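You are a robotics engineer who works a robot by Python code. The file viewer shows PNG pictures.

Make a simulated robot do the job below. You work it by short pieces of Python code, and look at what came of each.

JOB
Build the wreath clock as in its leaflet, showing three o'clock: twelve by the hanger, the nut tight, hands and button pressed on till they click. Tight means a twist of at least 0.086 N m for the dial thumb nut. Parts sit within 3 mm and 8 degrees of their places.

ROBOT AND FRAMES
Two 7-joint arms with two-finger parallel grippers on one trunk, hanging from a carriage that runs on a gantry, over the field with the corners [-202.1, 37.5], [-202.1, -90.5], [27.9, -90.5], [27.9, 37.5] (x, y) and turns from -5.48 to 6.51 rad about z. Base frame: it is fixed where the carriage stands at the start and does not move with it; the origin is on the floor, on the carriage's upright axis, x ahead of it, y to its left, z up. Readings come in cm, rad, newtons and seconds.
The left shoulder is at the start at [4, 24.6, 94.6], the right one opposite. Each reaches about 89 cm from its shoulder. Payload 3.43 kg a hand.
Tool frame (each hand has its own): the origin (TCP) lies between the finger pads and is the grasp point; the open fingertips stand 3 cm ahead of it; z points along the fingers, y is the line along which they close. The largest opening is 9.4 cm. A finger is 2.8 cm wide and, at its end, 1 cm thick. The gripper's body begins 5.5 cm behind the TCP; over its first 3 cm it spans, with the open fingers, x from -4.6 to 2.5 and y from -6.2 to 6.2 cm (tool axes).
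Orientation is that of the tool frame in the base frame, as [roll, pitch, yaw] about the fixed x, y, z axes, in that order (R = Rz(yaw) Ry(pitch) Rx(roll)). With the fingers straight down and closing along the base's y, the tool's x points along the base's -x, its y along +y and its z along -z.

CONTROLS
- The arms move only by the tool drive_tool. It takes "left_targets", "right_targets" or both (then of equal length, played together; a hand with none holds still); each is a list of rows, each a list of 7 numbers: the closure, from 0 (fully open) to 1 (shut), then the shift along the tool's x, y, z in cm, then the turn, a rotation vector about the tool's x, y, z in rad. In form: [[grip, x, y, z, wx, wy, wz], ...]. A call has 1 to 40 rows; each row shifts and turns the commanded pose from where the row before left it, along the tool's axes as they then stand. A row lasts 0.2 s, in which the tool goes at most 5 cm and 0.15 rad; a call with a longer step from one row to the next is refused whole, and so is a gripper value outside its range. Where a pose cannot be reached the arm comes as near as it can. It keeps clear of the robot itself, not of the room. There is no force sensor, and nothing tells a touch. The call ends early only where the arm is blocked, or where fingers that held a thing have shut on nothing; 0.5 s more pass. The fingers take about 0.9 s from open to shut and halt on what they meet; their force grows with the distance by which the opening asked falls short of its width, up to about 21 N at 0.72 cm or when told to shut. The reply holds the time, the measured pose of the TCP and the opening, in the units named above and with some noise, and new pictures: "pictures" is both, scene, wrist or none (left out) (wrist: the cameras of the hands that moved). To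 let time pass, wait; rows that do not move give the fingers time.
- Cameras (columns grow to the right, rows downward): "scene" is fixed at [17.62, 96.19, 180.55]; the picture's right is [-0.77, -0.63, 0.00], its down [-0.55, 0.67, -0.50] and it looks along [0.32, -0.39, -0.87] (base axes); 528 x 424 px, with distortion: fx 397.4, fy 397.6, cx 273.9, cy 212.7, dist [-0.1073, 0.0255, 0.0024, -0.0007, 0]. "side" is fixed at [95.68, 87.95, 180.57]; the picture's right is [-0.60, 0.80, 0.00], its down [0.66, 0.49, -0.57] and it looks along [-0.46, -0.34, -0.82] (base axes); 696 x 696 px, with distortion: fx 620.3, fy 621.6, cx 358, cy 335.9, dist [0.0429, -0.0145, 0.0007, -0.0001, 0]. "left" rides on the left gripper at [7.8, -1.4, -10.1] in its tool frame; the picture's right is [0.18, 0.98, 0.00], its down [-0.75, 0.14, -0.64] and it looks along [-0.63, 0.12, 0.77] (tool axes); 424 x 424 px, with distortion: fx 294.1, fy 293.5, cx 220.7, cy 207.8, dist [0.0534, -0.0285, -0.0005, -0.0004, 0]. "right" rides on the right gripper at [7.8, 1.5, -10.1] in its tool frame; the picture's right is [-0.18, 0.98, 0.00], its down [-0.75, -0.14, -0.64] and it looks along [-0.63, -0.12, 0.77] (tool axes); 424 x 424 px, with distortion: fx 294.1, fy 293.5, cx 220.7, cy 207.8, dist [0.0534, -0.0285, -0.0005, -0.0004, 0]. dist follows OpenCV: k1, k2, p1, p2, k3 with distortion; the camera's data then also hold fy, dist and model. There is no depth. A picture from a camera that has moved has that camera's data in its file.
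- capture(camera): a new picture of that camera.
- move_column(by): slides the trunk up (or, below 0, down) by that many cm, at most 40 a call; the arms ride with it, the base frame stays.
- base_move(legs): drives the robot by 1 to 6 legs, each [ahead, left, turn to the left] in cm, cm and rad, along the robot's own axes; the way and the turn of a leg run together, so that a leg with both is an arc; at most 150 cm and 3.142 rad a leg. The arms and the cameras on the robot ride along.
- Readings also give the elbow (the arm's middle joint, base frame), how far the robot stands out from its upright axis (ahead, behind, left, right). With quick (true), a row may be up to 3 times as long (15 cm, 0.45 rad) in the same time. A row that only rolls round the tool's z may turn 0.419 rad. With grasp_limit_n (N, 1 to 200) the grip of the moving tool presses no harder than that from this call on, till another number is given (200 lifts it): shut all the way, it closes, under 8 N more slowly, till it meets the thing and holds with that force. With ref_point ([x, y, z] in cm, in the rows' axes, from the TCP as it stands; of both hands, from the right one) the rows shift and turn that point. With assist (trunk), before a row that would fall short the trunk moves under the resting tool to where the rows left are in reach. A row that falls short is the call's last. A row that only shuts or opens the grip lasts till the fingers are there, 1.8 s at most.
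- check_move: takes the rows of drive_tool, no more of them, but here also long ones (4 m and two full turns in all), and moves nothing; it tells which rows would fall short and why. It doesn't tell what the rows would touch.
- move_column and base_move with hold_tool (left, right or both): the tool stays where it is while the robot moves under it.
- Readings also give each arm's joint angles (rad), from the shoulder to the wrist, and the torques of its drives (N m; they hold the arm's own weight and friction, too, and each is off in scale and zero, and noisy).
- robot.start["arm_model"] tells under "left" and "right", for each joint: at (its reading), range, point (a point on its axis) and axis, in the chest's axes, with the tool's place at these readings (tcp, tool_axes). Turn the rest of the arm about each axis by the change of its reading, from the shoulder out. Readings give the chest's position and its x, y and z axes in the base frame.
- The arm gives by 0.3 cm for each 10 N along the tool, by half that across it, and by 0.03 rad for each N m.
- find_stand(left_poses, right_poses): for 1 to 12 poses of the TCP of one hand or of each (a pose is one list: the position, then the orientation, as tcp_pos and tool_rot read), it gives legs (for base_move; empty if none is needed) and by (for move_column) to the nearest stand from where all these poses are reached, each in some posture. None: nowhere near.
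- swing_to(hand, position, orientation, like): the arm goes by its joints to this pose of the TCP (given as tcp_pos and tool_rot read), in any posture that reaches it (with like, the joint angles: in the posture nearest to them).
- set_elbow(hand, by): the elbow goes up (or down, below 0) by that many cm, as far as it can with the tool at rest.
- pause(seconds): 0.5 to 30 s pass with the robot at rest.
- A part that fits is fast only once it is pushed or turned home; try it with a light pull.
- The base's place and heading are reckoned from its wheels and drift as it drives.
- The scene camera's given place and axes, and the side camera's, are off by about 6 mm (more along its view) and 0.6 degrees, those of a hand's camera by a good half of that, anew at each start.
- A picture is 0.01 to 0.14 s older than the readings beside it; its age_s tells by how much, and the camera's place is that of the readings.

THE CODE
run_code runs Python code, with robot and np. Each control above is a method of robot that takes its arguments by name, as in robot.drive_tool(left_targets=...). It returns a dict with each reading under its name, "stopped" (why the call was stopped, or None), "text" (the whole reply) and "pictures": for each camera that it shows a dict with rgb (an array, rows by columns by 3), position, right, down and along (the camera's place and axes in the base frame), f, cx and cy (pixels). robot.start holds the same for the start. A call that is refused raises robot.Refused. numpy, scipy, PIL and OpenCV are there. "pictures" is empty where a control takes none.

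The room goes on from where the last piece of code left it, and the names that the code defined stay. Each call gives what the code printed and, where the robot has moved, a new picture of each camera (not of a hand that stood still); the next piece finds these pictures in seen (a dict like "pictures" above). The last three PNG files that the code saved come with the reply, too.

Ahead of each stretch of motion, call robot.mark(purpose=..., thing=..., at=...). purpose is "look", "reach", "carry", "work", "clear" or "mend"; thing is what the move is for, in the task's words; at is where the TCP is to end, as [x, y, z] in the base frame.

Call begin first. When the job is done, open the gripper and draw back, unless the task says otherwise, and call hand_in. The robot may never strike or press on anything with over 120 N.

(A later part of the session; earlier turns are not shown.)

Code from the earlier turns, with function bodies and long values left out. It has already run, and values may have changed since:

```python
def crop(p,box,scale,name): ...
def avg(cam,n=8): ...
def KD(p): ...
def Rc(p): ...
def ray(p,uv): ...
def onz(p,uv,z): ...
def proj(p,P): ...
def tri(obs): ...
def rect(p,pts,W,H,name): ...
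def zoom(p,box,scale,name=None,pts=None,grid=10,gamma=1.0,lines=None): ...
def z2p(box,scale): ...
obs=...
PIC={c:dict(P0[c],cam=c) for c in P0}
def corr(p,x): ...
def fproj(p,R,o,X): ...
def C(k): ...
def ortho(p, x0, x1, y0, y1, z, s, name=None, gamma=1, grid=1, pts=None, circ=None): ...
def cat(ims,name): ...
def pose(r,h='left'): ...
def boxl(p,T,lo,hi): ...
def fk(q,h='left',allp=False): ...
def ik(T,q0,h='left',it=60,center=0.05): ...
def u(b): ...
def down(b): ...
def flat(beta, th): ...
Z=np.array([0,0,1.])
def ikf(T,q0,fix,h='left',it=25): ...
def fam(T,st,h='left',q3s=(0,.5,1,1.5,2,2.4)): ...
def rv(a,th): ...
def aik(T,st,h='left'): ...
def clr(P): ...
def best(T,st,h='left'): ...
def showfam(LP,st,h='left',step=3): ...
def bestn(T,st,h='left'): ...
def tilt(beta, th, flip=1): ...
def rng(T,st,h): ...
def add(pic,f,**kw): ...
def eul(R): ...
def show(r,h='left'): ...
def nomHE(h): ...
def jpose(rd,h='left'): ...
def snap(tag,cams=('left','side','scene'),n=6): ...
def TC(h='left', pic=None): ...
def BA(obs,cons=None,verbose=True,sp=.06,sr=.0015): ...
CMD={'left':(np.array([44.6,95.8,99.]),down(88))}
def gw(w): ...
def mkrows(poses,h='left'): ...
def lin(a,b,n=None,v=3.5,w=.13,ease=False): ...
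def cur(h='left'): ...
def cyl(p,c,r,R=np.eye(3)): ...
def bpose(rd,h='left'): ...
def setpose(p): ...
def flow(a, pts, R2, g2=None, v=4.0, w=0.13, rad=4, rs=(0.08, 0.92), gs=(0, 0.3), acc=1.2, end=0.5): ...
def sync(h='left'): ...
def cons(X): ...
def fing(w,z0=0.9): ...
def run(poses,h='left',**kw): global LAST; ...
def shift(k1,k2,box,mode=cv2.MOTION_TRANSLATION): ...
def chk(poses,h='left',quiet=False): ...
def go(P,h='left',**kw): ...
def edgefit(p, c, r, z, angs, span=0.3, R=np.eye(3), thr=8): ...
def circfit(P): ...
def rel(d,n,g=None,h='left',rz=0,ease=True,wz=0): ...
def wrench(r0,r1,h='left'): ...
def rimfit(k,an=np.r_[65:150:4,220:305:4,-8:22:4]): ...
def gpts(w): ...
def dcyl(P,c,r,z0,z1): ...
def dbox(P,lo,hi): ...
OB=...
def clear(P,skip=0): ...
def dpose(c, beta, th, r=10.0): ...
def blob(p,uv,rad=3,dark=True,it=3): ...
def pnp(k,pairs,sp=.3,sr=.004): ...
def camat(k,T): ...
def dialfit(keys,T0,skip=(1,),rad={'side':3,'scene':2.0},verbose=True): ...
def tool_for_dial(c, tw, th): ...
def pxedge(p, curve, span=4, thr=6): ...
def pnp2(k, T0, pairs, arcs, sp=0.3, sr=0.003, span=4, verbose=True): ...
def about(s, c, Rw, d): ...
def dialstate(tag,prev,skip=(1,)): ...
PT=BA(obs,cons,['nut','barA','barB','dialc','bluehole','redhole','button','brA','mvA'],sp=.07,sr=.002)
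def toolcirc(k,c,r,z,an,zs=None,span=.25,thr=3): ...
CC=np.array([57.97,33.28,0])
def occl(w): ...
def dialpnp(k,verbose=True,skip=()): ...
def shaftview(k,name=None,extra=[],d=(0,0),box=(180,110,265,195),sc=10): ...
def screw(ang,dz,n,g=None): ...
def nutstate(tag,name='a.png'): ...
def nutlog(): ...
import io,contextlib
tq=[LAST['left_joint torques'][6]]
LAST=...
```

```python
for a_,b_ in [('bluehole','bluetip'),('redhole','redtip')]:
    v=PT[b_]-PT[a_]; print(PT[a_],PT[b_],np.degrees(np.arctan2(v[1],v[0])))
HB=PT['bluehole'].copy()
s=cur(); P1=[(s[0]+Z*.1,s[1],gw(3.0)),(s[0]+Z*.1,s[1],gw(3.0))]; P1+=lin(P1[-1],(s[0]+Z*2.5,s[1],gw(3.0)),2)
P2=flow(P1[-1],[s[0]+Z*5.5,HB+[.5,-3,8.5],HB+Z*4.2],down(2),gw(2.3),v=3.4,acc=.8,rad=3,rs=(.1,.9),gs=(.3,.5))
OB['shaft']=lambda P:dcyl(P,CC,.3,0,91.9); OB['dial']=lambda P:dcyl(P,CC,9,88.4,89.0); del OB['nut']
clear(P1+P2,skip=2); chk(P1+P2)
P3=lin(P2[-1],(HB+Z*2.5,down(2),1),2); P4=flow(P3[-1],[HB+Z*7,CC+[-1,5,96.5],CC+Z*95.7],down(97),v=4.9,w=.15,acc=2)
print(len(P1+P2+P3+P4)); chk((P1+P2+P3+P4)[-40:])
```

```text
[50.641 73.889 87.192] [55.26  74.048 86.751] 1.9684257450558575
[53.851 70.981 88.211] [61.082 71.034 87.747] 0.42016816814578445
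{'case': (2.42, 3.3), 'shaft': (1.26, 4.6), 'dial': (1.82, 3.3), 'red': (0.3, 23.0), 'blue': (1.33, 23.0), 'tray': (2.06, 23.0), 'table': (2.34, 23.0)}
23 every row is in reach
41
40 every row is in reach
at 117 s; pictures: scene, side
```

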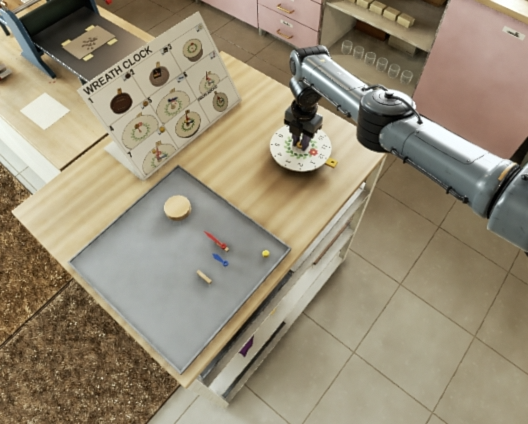

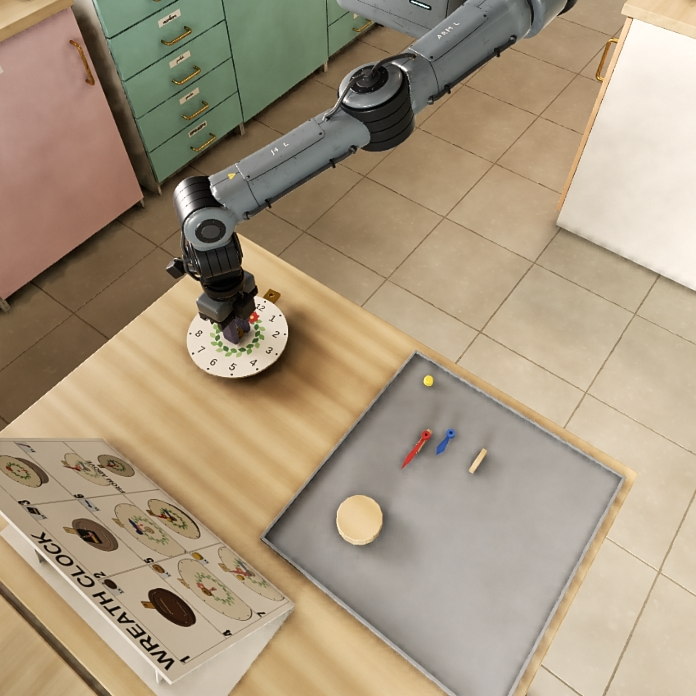

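```python
s=cur(); P1=[(s[0],s[1],gw(3.0))]; P1+=lin(P1[-1],(s[0]+Z*2.5,s[1],gw(3.0)),2)
robot.mark(purpose='clear',thing='dial thumb nut',at=P1[-1][0].tolist())
go(P1); snap('40',('left',))
P2=flow(cur(),[s[0]+Z*5.5,HB+[.5,-3,8.5],HB+Z*4.1],down(2),gw(2.3),v=3.4,acc=.8,rad=3,rs=(.1,.9),gs=(.3,.4))
robot.mark(purpose='reach',thing='hour hand',at=(HB+Z*2.5).tolist())
go(P2); snap('41',('left','side','scene','right'))
dialpnp('left40'); shaftview('left40','b.png',box=(190,120,250,190),sc=12)
p=C('left41'); zoom(p,(130,30,330,230),5,'a.png',pts=proj(p,[PT[k] for k in ['bluehole','bluetip','redhole','redtip','barA','barB','barC','barD']]))
cat([zoom(PIC['side41'],(180,280,310,390),7),zoom(PIC['scene41'],(265,115,345,185),10)],'c.png')
D41=dialfit(['side41','scene41'],(CC+Z*88.98,rv(Z,np.radians(186.5))),skip=())
```

```text
3 every row is in reach
t 118.2 stopped None tcp [57.93 33.2  94.54] xbear -85.77 z [-0.    -0.003 -1.   ] w 2.98 
  q [1.415, -0.075, -1.866, 0.599, -1.278, 0.143, -2.353] tau [26.27, -1.03, 5.32, -1.56, -0.17, 0.11, -0.07] chest [-2.96, 27.86, 134.92]
  !! left joints allow a turn about the tool's z of: [1.222, -6.283]
  est [57.953 33.23  94.558] est-cmd [-0.006 -0.073 -0.063] rot mrad [-2.948 -0.033 -3.682]
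19 every row is in reach
t 122.5 stopped None tcp [50.79 73.96 91.  ] xbear 1.89 z [ 0.001 -0.005 -1.   ] w 2.29 
  q [1.344, 0.864, -1.778, 1.084, -1.162, 0.049, -1.297] tau [21.25, 3.1, 7.85, -0.45, 0.05, -0.02, -0.05] chest [-2.95, 27.87, 134.89]
  !! left joints allow a turn about the tool's z of: [2.094, -4.538]
  est [50.79  73.915 91.043] est-cmd [ 0.149  0.026 -0.249] rot mrad [-5.354 -1.686 -2.719]
left40 dots [1, 3, 5, 6, 7, 11, 12] res 0.05 off [-0.019  0.071 -0.082] mrad [ 0.4  0.3 12. ] 
   face centre in tool [ 0.014 -0.02   5.486] normal [ 0.003  0.    -1.   ] twelve in tool 87.73
dial face centre [58.012 33.203 89.018] twelve 186.31 tilt 0.11 toward 233 res 0.35
at 122 s; pictures: scene, left, side, b.png, a.png, c.png
```

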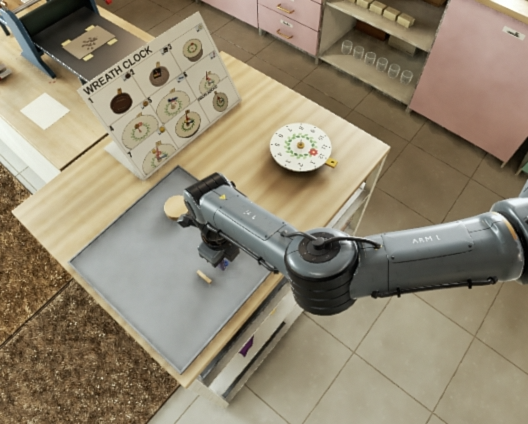

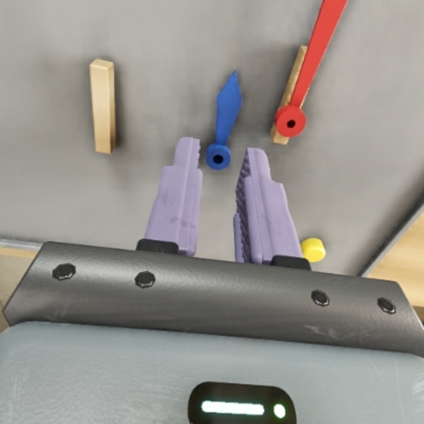

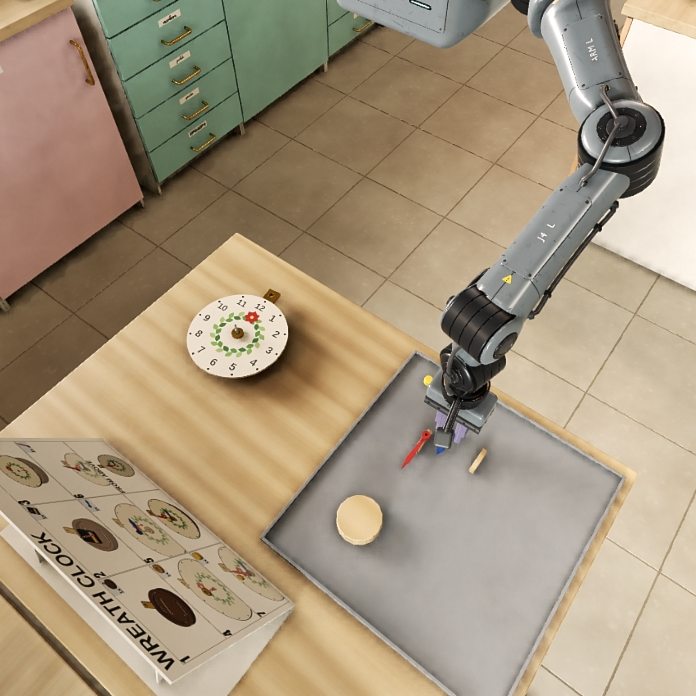

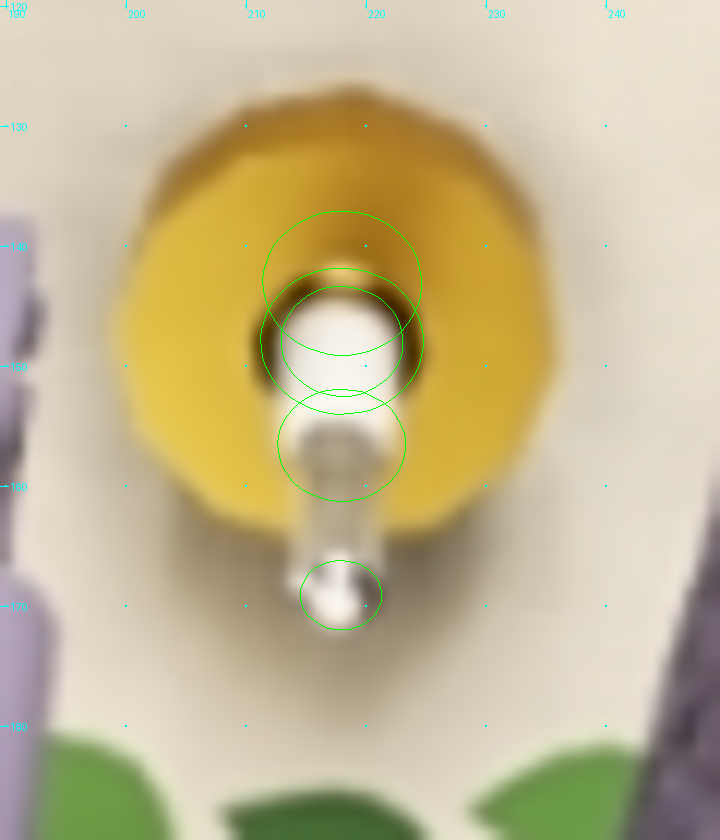

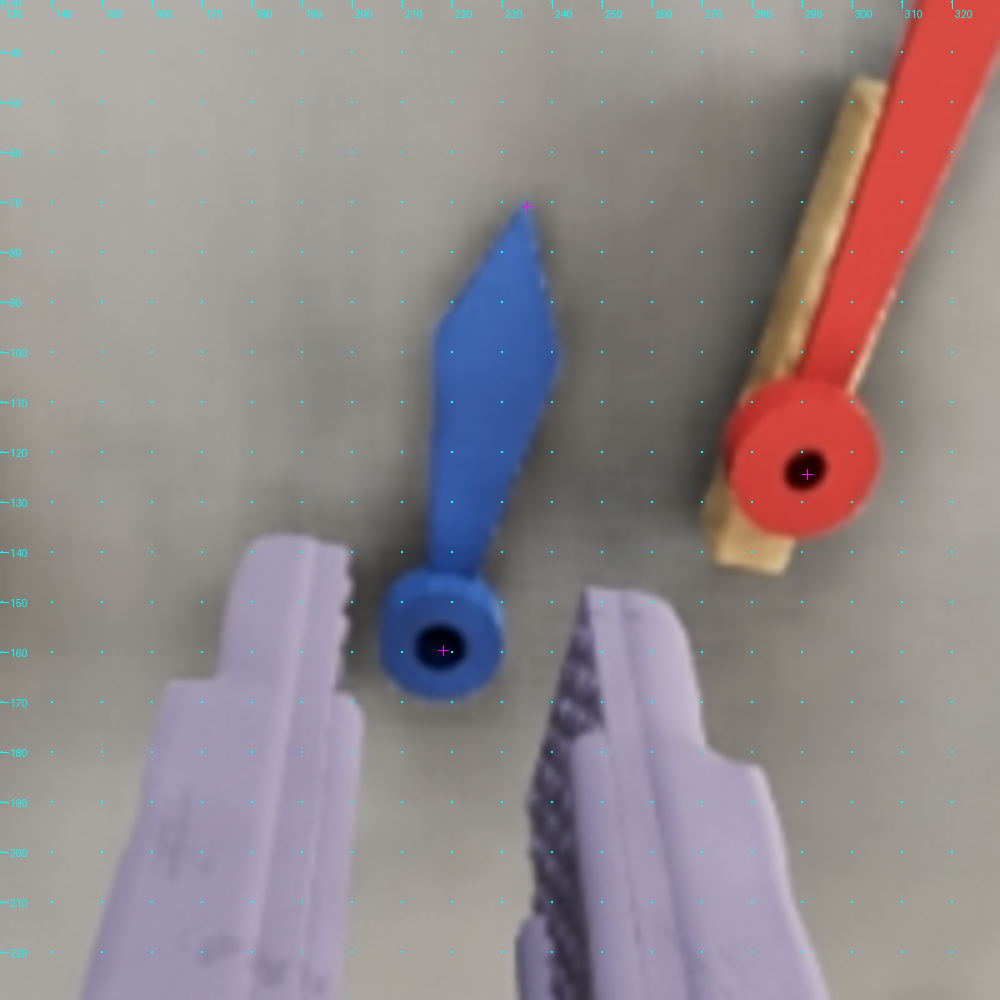

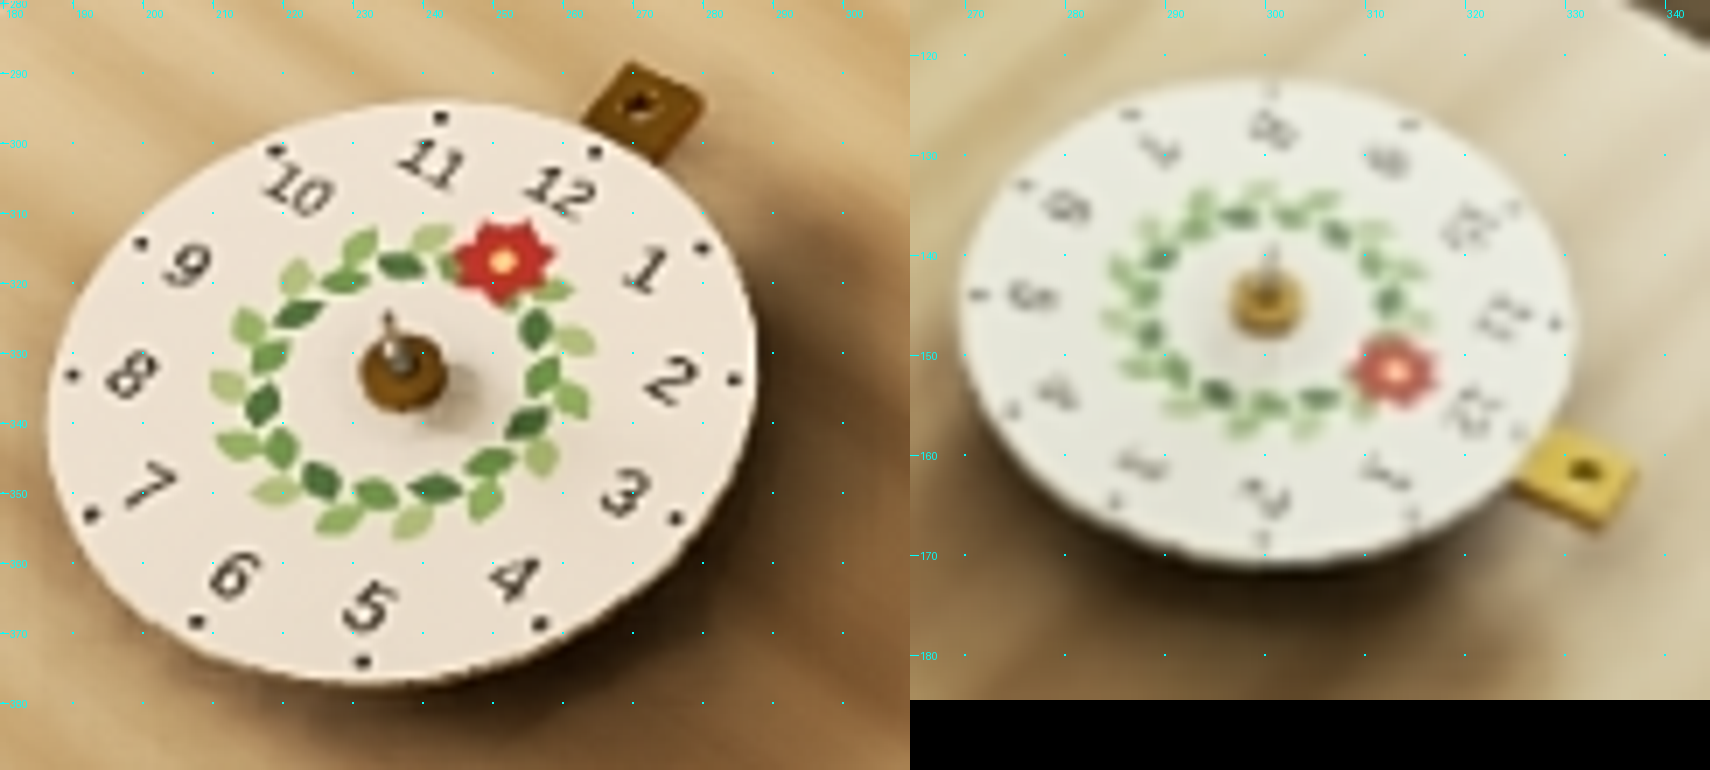

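```python
p=C('left41'); t,R=p['T']
def worldcirc(k,c,r,z,an,span=.2):
    p=C(k); e=edgefit(p,c,r,z,an,span,thr=3); cf=circfit([onz(p,q,z) for q in e]); e=edgefit(p,cf[0][:2],cf[0][2],z,an,.1,thr=3); cf=circfit([onz(p,q,z) for q in e]); print(k,cf); return tuple(proj(p,np.r_[cf[0][:2],z])[0])
obs['bluehole']['left41']=worldcirc('left41',HB,.29,87.19,np.r_[0:360:6],.15); worldcirc('left41',HB,.7,87.19,np.r_[90:270:5])
obs['redhole']['left41']=worldcirc('left41',PT['redhole'],.2,88.21,np.r_[0:360:6],.15); worldcirc('left41',PT['redhole'],.7,88.21,np.r_[130:300:5])
a=z2p((130,30),5); add('left41',a,bluetip=(527,198))
for k in ['bluehole','redhole','bluetip']: print(k,*tri([(C(c),uv) for c,uv in obs[k].items() if c not in('scene','right2')]))
print('rest end',onz(p,a(719,564),87.52),onz(p,a(783,575),87.52))
print('hub in tool',R.T@(onz(p,obs['bluehole']['left41'],87.17)-t),R.T@(onz(p,obs['bluetip']['left41'],86.75)-t))
zoom(p,(195,130,245,180),14,'a.png',gamma=.6)
zoom(p,(290,225,340,275),14,'b.png',pts=proj(p,[PT['button']]))
```

```text
left41 (array([50.668, 73.924,  0.284]), np.float64(0.0019277245062112869), 60)
left41 (array([50.671, 73.92 ,  0.696]), np.float64(0.0032900227950231065), 36)
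left41 (array([53.888, 71.013,  0.193]), np.float64(0.0007912423843669109), 60)
left41 (array([53.886, 71.013,  0.691]), np.float64(0.003077682620035549), 34)
bluehole [50.615 73.878 87.105] [0.04, 0.02, 0.04, 0.04]
redhole [53.824 70.967 88.112] [0.04, 0.03, 0.04, 0.03]
bluetip [55.256 74.053 86.637] [0.07, 0.02, 0.04, 0.05]
rest end [52.46  71.287 87.52 ] [52.475 70.578 87.52 ]
hub in tool [-0.109 -0.018  3.831] [ 4.567 -0.014  4.258]
at 122 s; pictures: a.png, b.png
```

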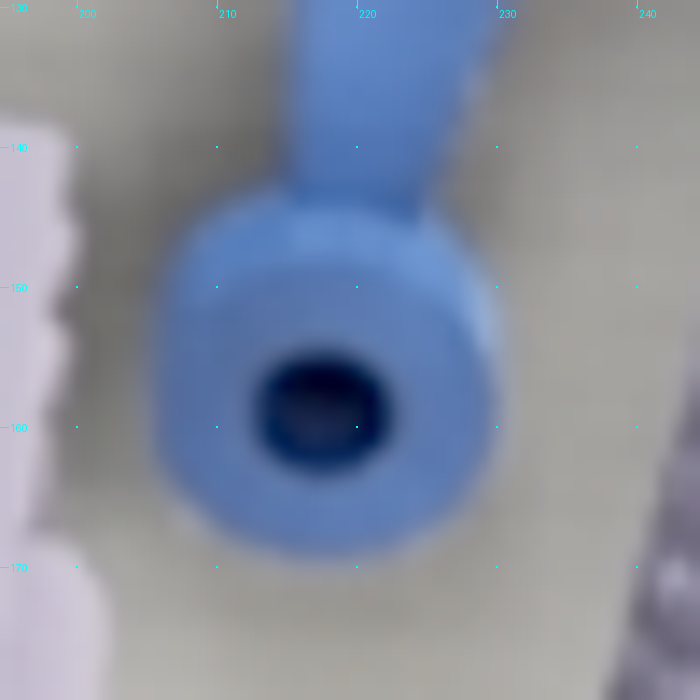

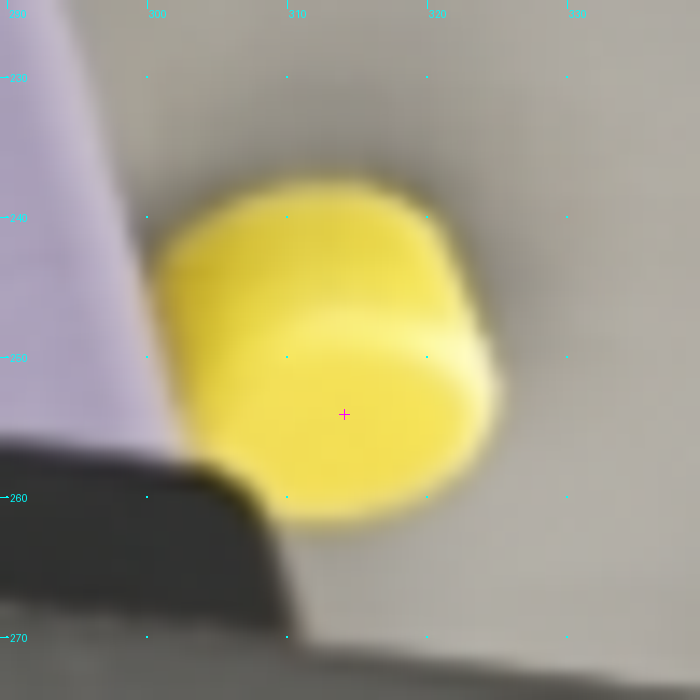

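```python
r0=LAST
go(rel([-.15,-.01,1.41],3)); snap('42',('left',)); print(wrench(r0,LAST))
toolcirc('left42',(0,0),.7,2.5,np.r_[90:270:4],[2.4,2.5,2.6]); toolcirc('left42',(0,0),.29,2.5,np.r_[0:360:6],span=.15)
zoom(PIC['left42'],(170,110,290,210),8,'a.png',gamma=.7)
```

```text
3 every row is in reach
t 123.4 stopped None tcp [50.68 73.81 89.52] xbear 1.95 z [ 0.001 -0.005 -1.   ] w 2.28 
  q [1.318, 0.848, -1.782, 1.058, -1.138, 0.051, -1.304] tau [21.15, 3.1, 7.33, -0.72, 0.22, -0.25, -0.01] chest [-2.95, 27.86, 134.9]
  !! left joints allow a turn about the tool's z of: [2.094, -4.538]
  est [50.666 73.805 89.595] est-cmd [ 0.176 -0.089 -0.287] rot mrad [-4.976 -0.764 -2.239]
[-0.856 -0.8    1.537]
left42 2.4 (array([ 0.102, -0.112,  0.786]), np.float64(0.014367757433042694), 42)
left42 2.5 (array([ 0.039, -0.101,  0.792]), np.float64(0.014468716783657631), 42)
left42 2.6 (array([-0.025, -0.091,  0.798]), np.float64(0.014569606588843653), 42)
left42 2.5 (array([-0.047, -0.04 ,  0.284]), np.float64(0.0009819090479893933), 60)
at 123 s; pictures: scene, left, side, a.png
```

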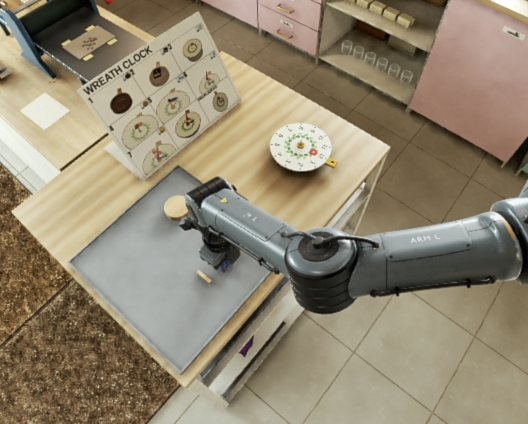

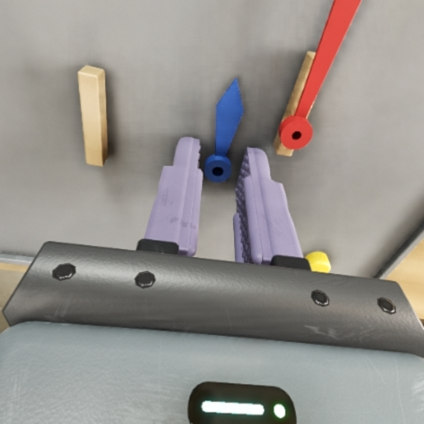

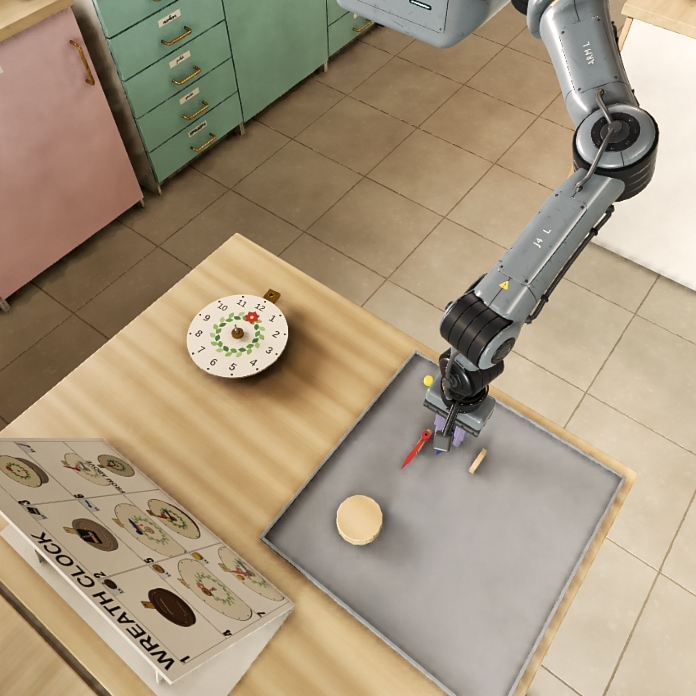

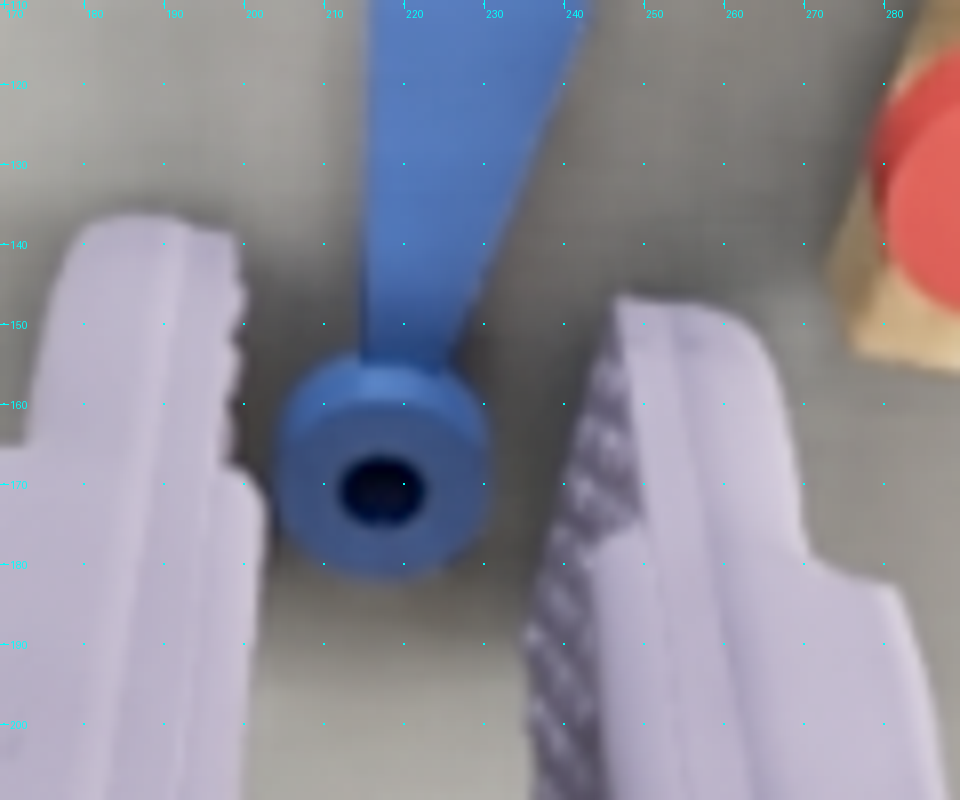

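```python
s=cur(); go([(s[0],s[1],1.0)]); snap('43',('left',))
robot.mark(purpose='carry',thing='hour hand',at=[58.0,33.2,93.0])
go(rel([0,0,-2.4],2)); snap('44',('left','side'))
for k in ['left43','left44']: toolcirc(k,(0,0),.29,2.5,np.r_[0:360:6],span=.15)
cat([zoom(PIC[k],(180,65,270,200),7,gamma=.7) for k in ['left43','left44']],'a.png')
```

```text
1 every row is in reach
t 124.1 stopped None tcp [50.67 73.99 89.55] xbear 1.89 z [ 0.    -0.003 -1.   ] w 1.29 
  q [1.318, 0.848, -1.784, 1.056, -1.138, 0.049, -1.304] tau [20.65, 2.46, 7.39, 0.78, 0.21, 0.19, 0.02] chest [-2.94, 27.89, 134.89]
  !! left joints allow a turn about the tool's z of: [2.094, -4.538]
  est [50.645 73.976 89.596] est-cmd [ 0.155  0.082 -0.286] rot mrad [-2.293  0.198 -2.367]
2 every row is in reach
t 125.0 stopped None tcp [50.62 73.88 92.04] xbear 1.83 z [ 0.    -0.006 -1.   ] w 1.29 
  q [1.358, 0.883, -1.768, 1.114, -1.185, 0.04, -1.288] tau [21.65, 3.72, 8.15, -0.67, -0.14, 0.08, -0.1] chest [-2.95, 27.86, 134.89]
  !! left joints allow a turn about the tool's z of: [1.92, -4.538]
  est [50.584 73.898 92.05 ] est-cmd [ 0.093  0.004 -0.231] rot mrad [-5.568 -0.241 -2.601]
left43 2.5 (array([-0.064,  0.009,  0.3  ]), np.float64(0.00904801070987743), 59)
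left44 2.5 (array([-0.049,  0.001,  0.307]), np.float64(0.011124543454000602), 58)
at 125 s; pictures: scene, left, side, a.png
```

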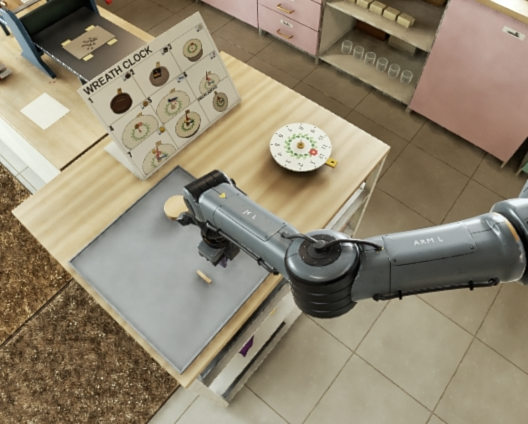

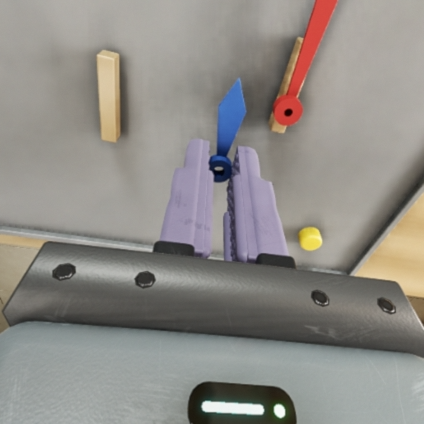

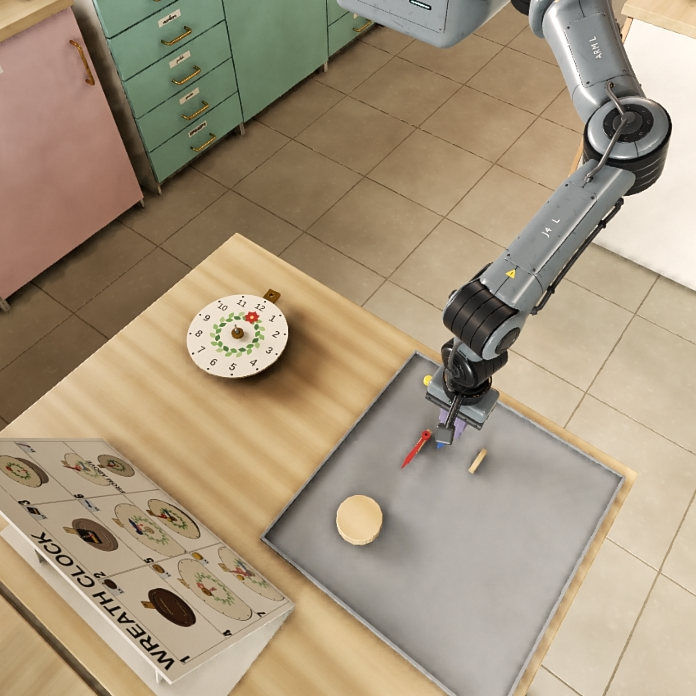

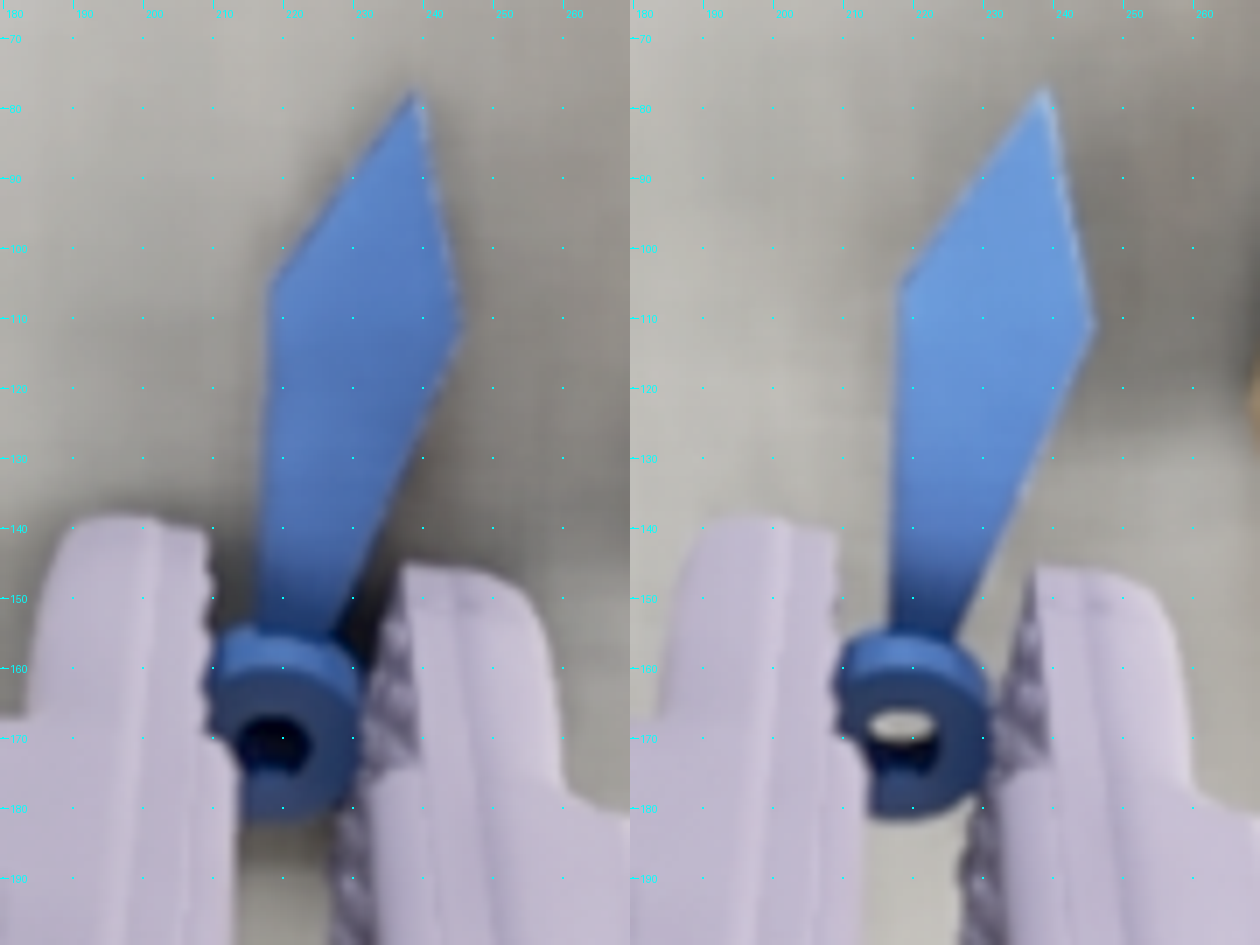

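```python
CC=np.array([57.97,33.30,0]); ZF=88.98; RD=rv(Z,np.radians(186.35))
HH=np.array([-.05,.005,2.5]); tip=onz(TC(),(239,76.5),2.95); ang=np.degrees(np.arctan2(*(tip-HH)[[1,0]])); print(tip,ang)
s=cur(); tgt=CC+Z*95.7+u(96.7)*.05+[0,.05,0]
P=flow(s,[s[0]+[.6,-4,2.5],tgt+[-1,5,.7],tgt],down(96.7+ang),v=3.2,acc=.7,rad=4,end=.4)
go(P); snap('45',('left','side'))
dialpnp('left45'); cat([shaftview('left45',None,box=(180,65,270,200),sc=7,extra=[(*HH,.3),(*HH,.7)]),zoom(PIC['side45'],(210,300,265,355),14,gamma=.7)],'a.png')
c,n,tw=PIC['left45']['D']; toolcirc('left45',c[:2],1.08,c[2],np.r_[-65:-35:2,35:65:2]);
c,n,tw=PIC['left40']['D']; print(c); toolcirc('left40',c[:2],1.08,c[2]-.6,np.r_[100:160:2,200:260:2]);
```

```text
[4.641 0.1   2.95 ] 1.1543552451251862
19 every row is in reach
t 129.3 stopped None tcp [58.04 33.35 95.48] xbear 97.92 z [ 0.001 -0.003 -1.   ] w 1.29 
  q [1.435, -0.063, -1.873, 0.632, -1.285, 0.152, 0.873] tau [25.52, -1.39, 5.93, -1.54, -0.19, 0.03, 0.0] chest [-2.99, 27.82, 135.35]
  !! left joints allow a turn about the tool's z of: [4.363, -2.443]
  est [58.017 33.353 95.451] est-cmd [ 0.053 -0.046 -0.249] rot mrad [-1.94  -0.779  0.635]
left45 dots [1, 4, 5, 6, 7, 10, 11, 12] res 0.06 off [-0.051  0.141  0.042] mrad [ 0.  -0.1 -2.6] 
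   face centre in tool [-0.184 -0.03   6.49 ] normal [-0.002  0.001 -1.   ] twelve in tool -88.61
left45 6.489907681267717 (array([2.315, 4.108, 3.342]), np.float64(0.02343028069471309), 7)
[ 0.014 -0.02   5.486]
left40 4.885633859090804 (array([-0.064, -0.023,  1.058]), np.float64(0.008829742682077812), 60)
at 129 s; pictures: scene, left, side, a.png
```

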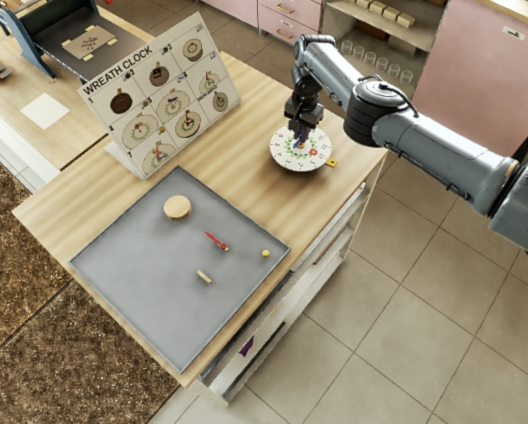

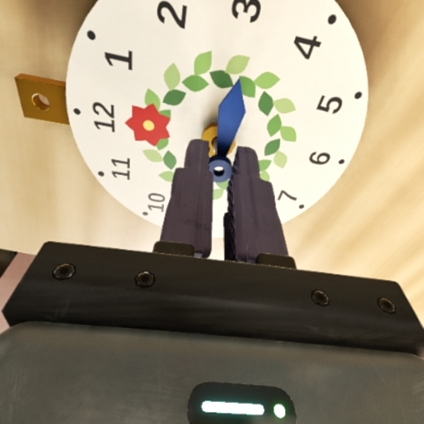

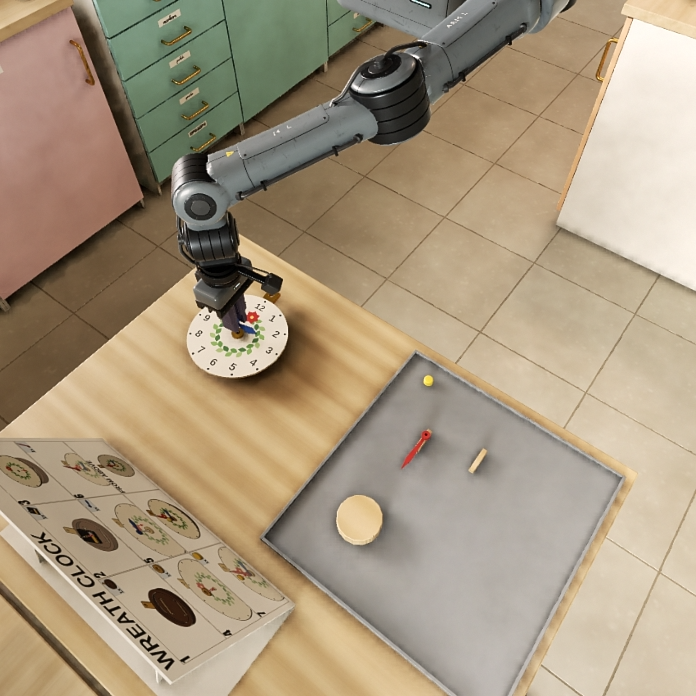

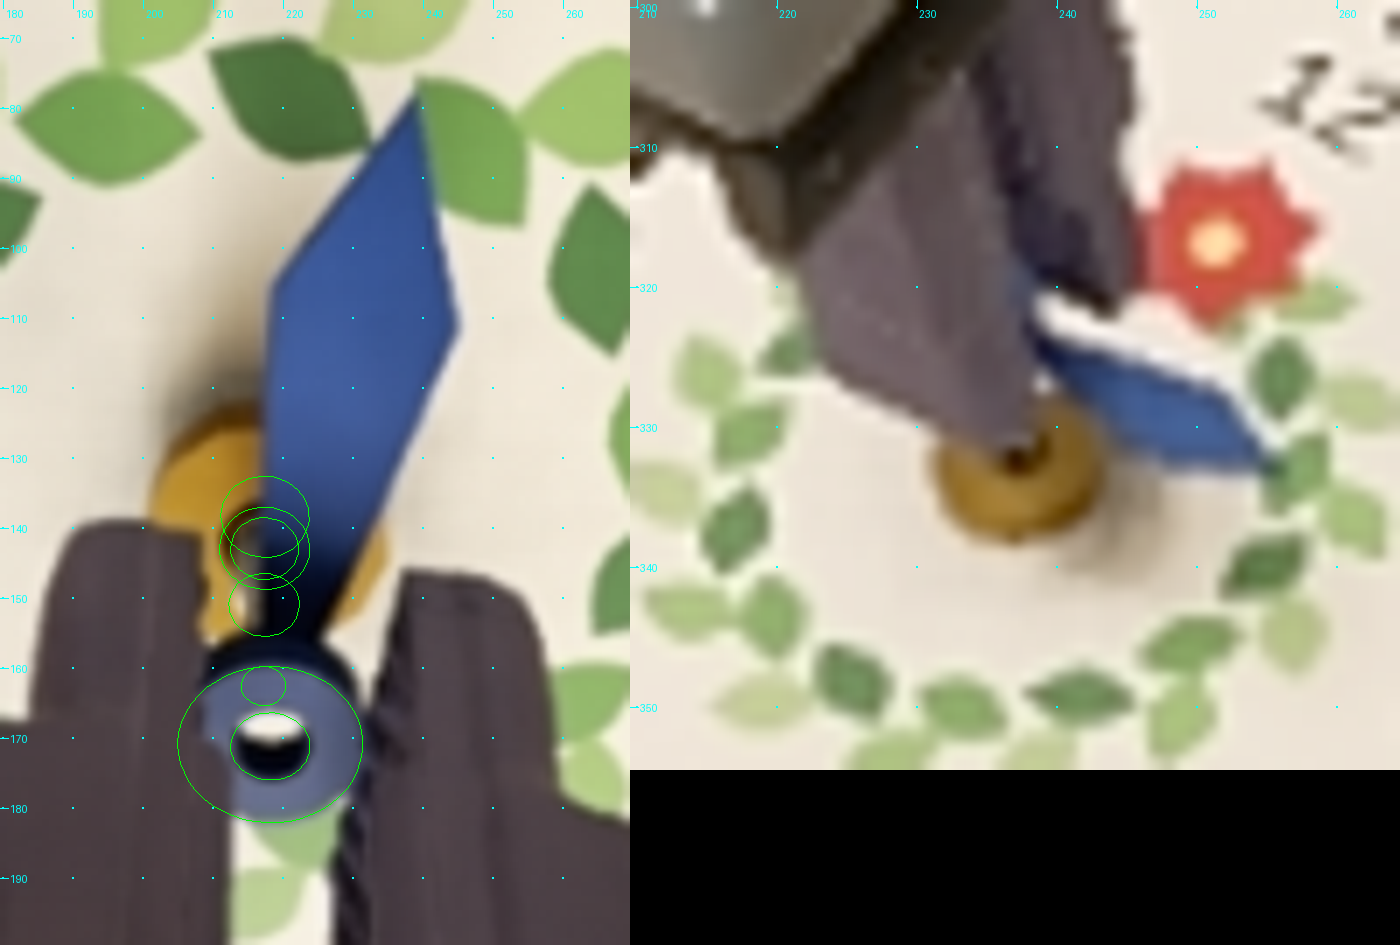

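```python
def shaftxy(k):
    c,n,tw=PIC[k]['D']; three=np.cross(tw,n); return c+.04*three-.012*tw
print(shaftxy('left45'))
r0=LAST
P=rel([-.10,-.02,.25],1); s=P[-1]; P+=lin(s,(s[0]-Z*1.2,s[1],1),3)
go(P); snap('46',('left','side')); dialpnp('left46'); print(shaftxy('left46'),wrench(r0,LAST))
cat([shaftview('left46',None,box=(195,140,245,195),sc=14,d=(.04,.012),extra=[(*HH,.3),(*HH,.7)]),zoom(PIC['left46'],(195,140,245,195),14,gamma=.6)],'a.png')
```

```text
[-0.145 -0.017  6.49 ]
4 every row is in reach
t 130.4 stopped None tcp [58.02 33.23 94.06] xbear 97.92 z [ 0.001 -0.003 -1.   ] w 1.29 
  q [1.407, -0.087, -1.892, 0.579, -1.262, 0.162, 0.855] tau [26.69, -1.07, 4.73, -1.25, 0.0, -0.09, -0.05] chest [-2.99, 27.81, 135.35]
  !! left joints allow a turn about the tool's z of: [4.363, -2.443]
  est [58.003 33.268 93.997] est-cmd [ 0.045 -0.03  -0.253] rot mrad [-2.326 -0.765  1.305]
left46 dots [1, 4, 5, 6, 7, 10, 11, 12] res 0.06 off [-0.067  0.07   0.009] mrad [-0.1  1.  -1.5] 
   face centre in tool [-0.046  0.049  5.009] normal [-0.002 -0.001 -1.   ] twelve in tool -88.51
[-0.006  0.062  5.009] [-0.84   0.01   0.054]
at 130 s; pictures: scene, left, side, a.png
```

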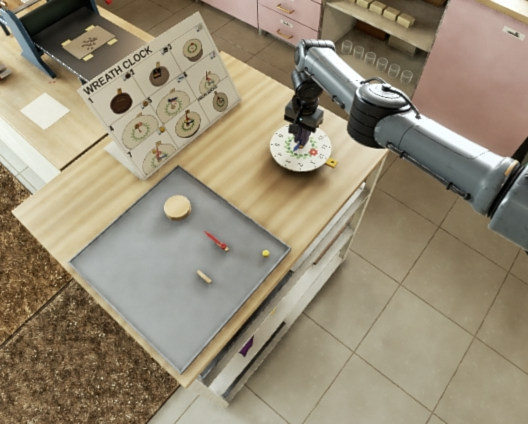

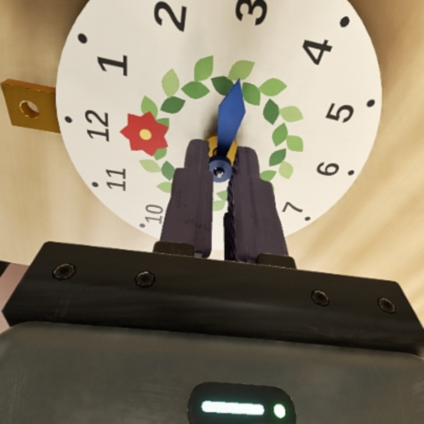

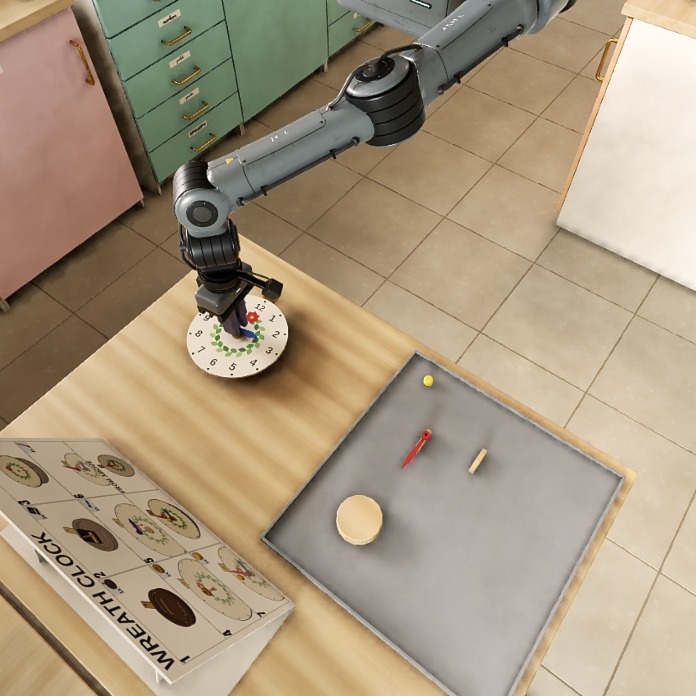

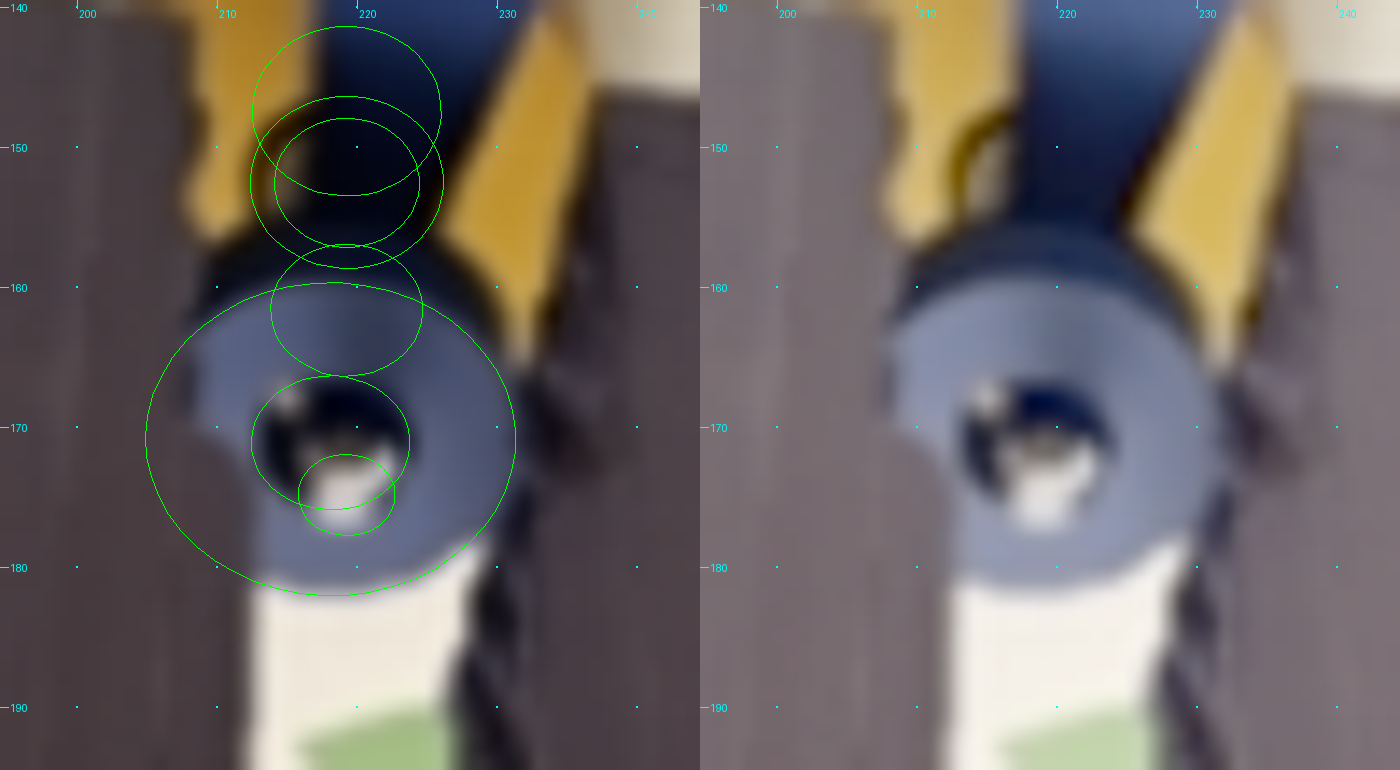

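```python
HH=np.array([-.03,.025,2.5]); RB=LAST; Z0=(CMD['left'][0][2],PIC['left46']['D'][0][2])
def pressstate(tag,name='a.png',rr=.3):
    snap(tag,('left','side'),n=4); k='left'+tag; c,n=dialpnp(k,False); sx=shaftxy(k)
    print('shaft',sx,'hub top over face %.3f'%(c[2]-HH[2]),'lag %.3f'%((c[2]-Z0[1])-(CMD['left'][0][2]-Z0[0])),'force',wrench(RB,LAST),'twelve %.2f'%np.degrees(np.arctan2(*PIC[k]['D'][2][[1,0]])))
    cat([shaftview(k,None,box=(190,140,250,205),sc=12,d=(sx-c)[:2],extra=[(*HH,rr),(*HH,.7)]),zoom(PIC[k],(180,20,280,205),5,gamma=.6)],name)
robot.mark(purpose='work',thing='hour hand',at=[58.0,33.27,92.9])
P=rel([.025,.03,.15],1); s=P[-1]; P+=lin(s,(s[0]-Z*.47,s[1],1),3)
go(P); pressstate('47')
```

```text
4 every row is in reach
t 131.6 stopped None tcp [58.02 33.27 93.51] xbear 97.69 z [-0.    -0.002 -1.   ] w 1.29 
  q [1.396, -0.098, -1.901, 0.557, -1.253, 0.168, 0.846] tau [25.54, -0.83, 5.13, -0.75, -0.14, -0.07, 0.03] chest [-2.99, 27.82, 135.35]
  !! left joints allow a turn about the tool's z of: [4.363, -2.443]
  est [57.988 33.268 93.434] est-cmd [ 0.004 -0.059 -0.196] rot mrad [-1.962  0.218 -2.056]
shaft [-0.02   0.026  4.475] hub top over face 1.975 lag 0.086 force [0.784 0.133 1.27 ] twelve -88.60
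at 132 s; pictures: scene, left, side, a.png
```

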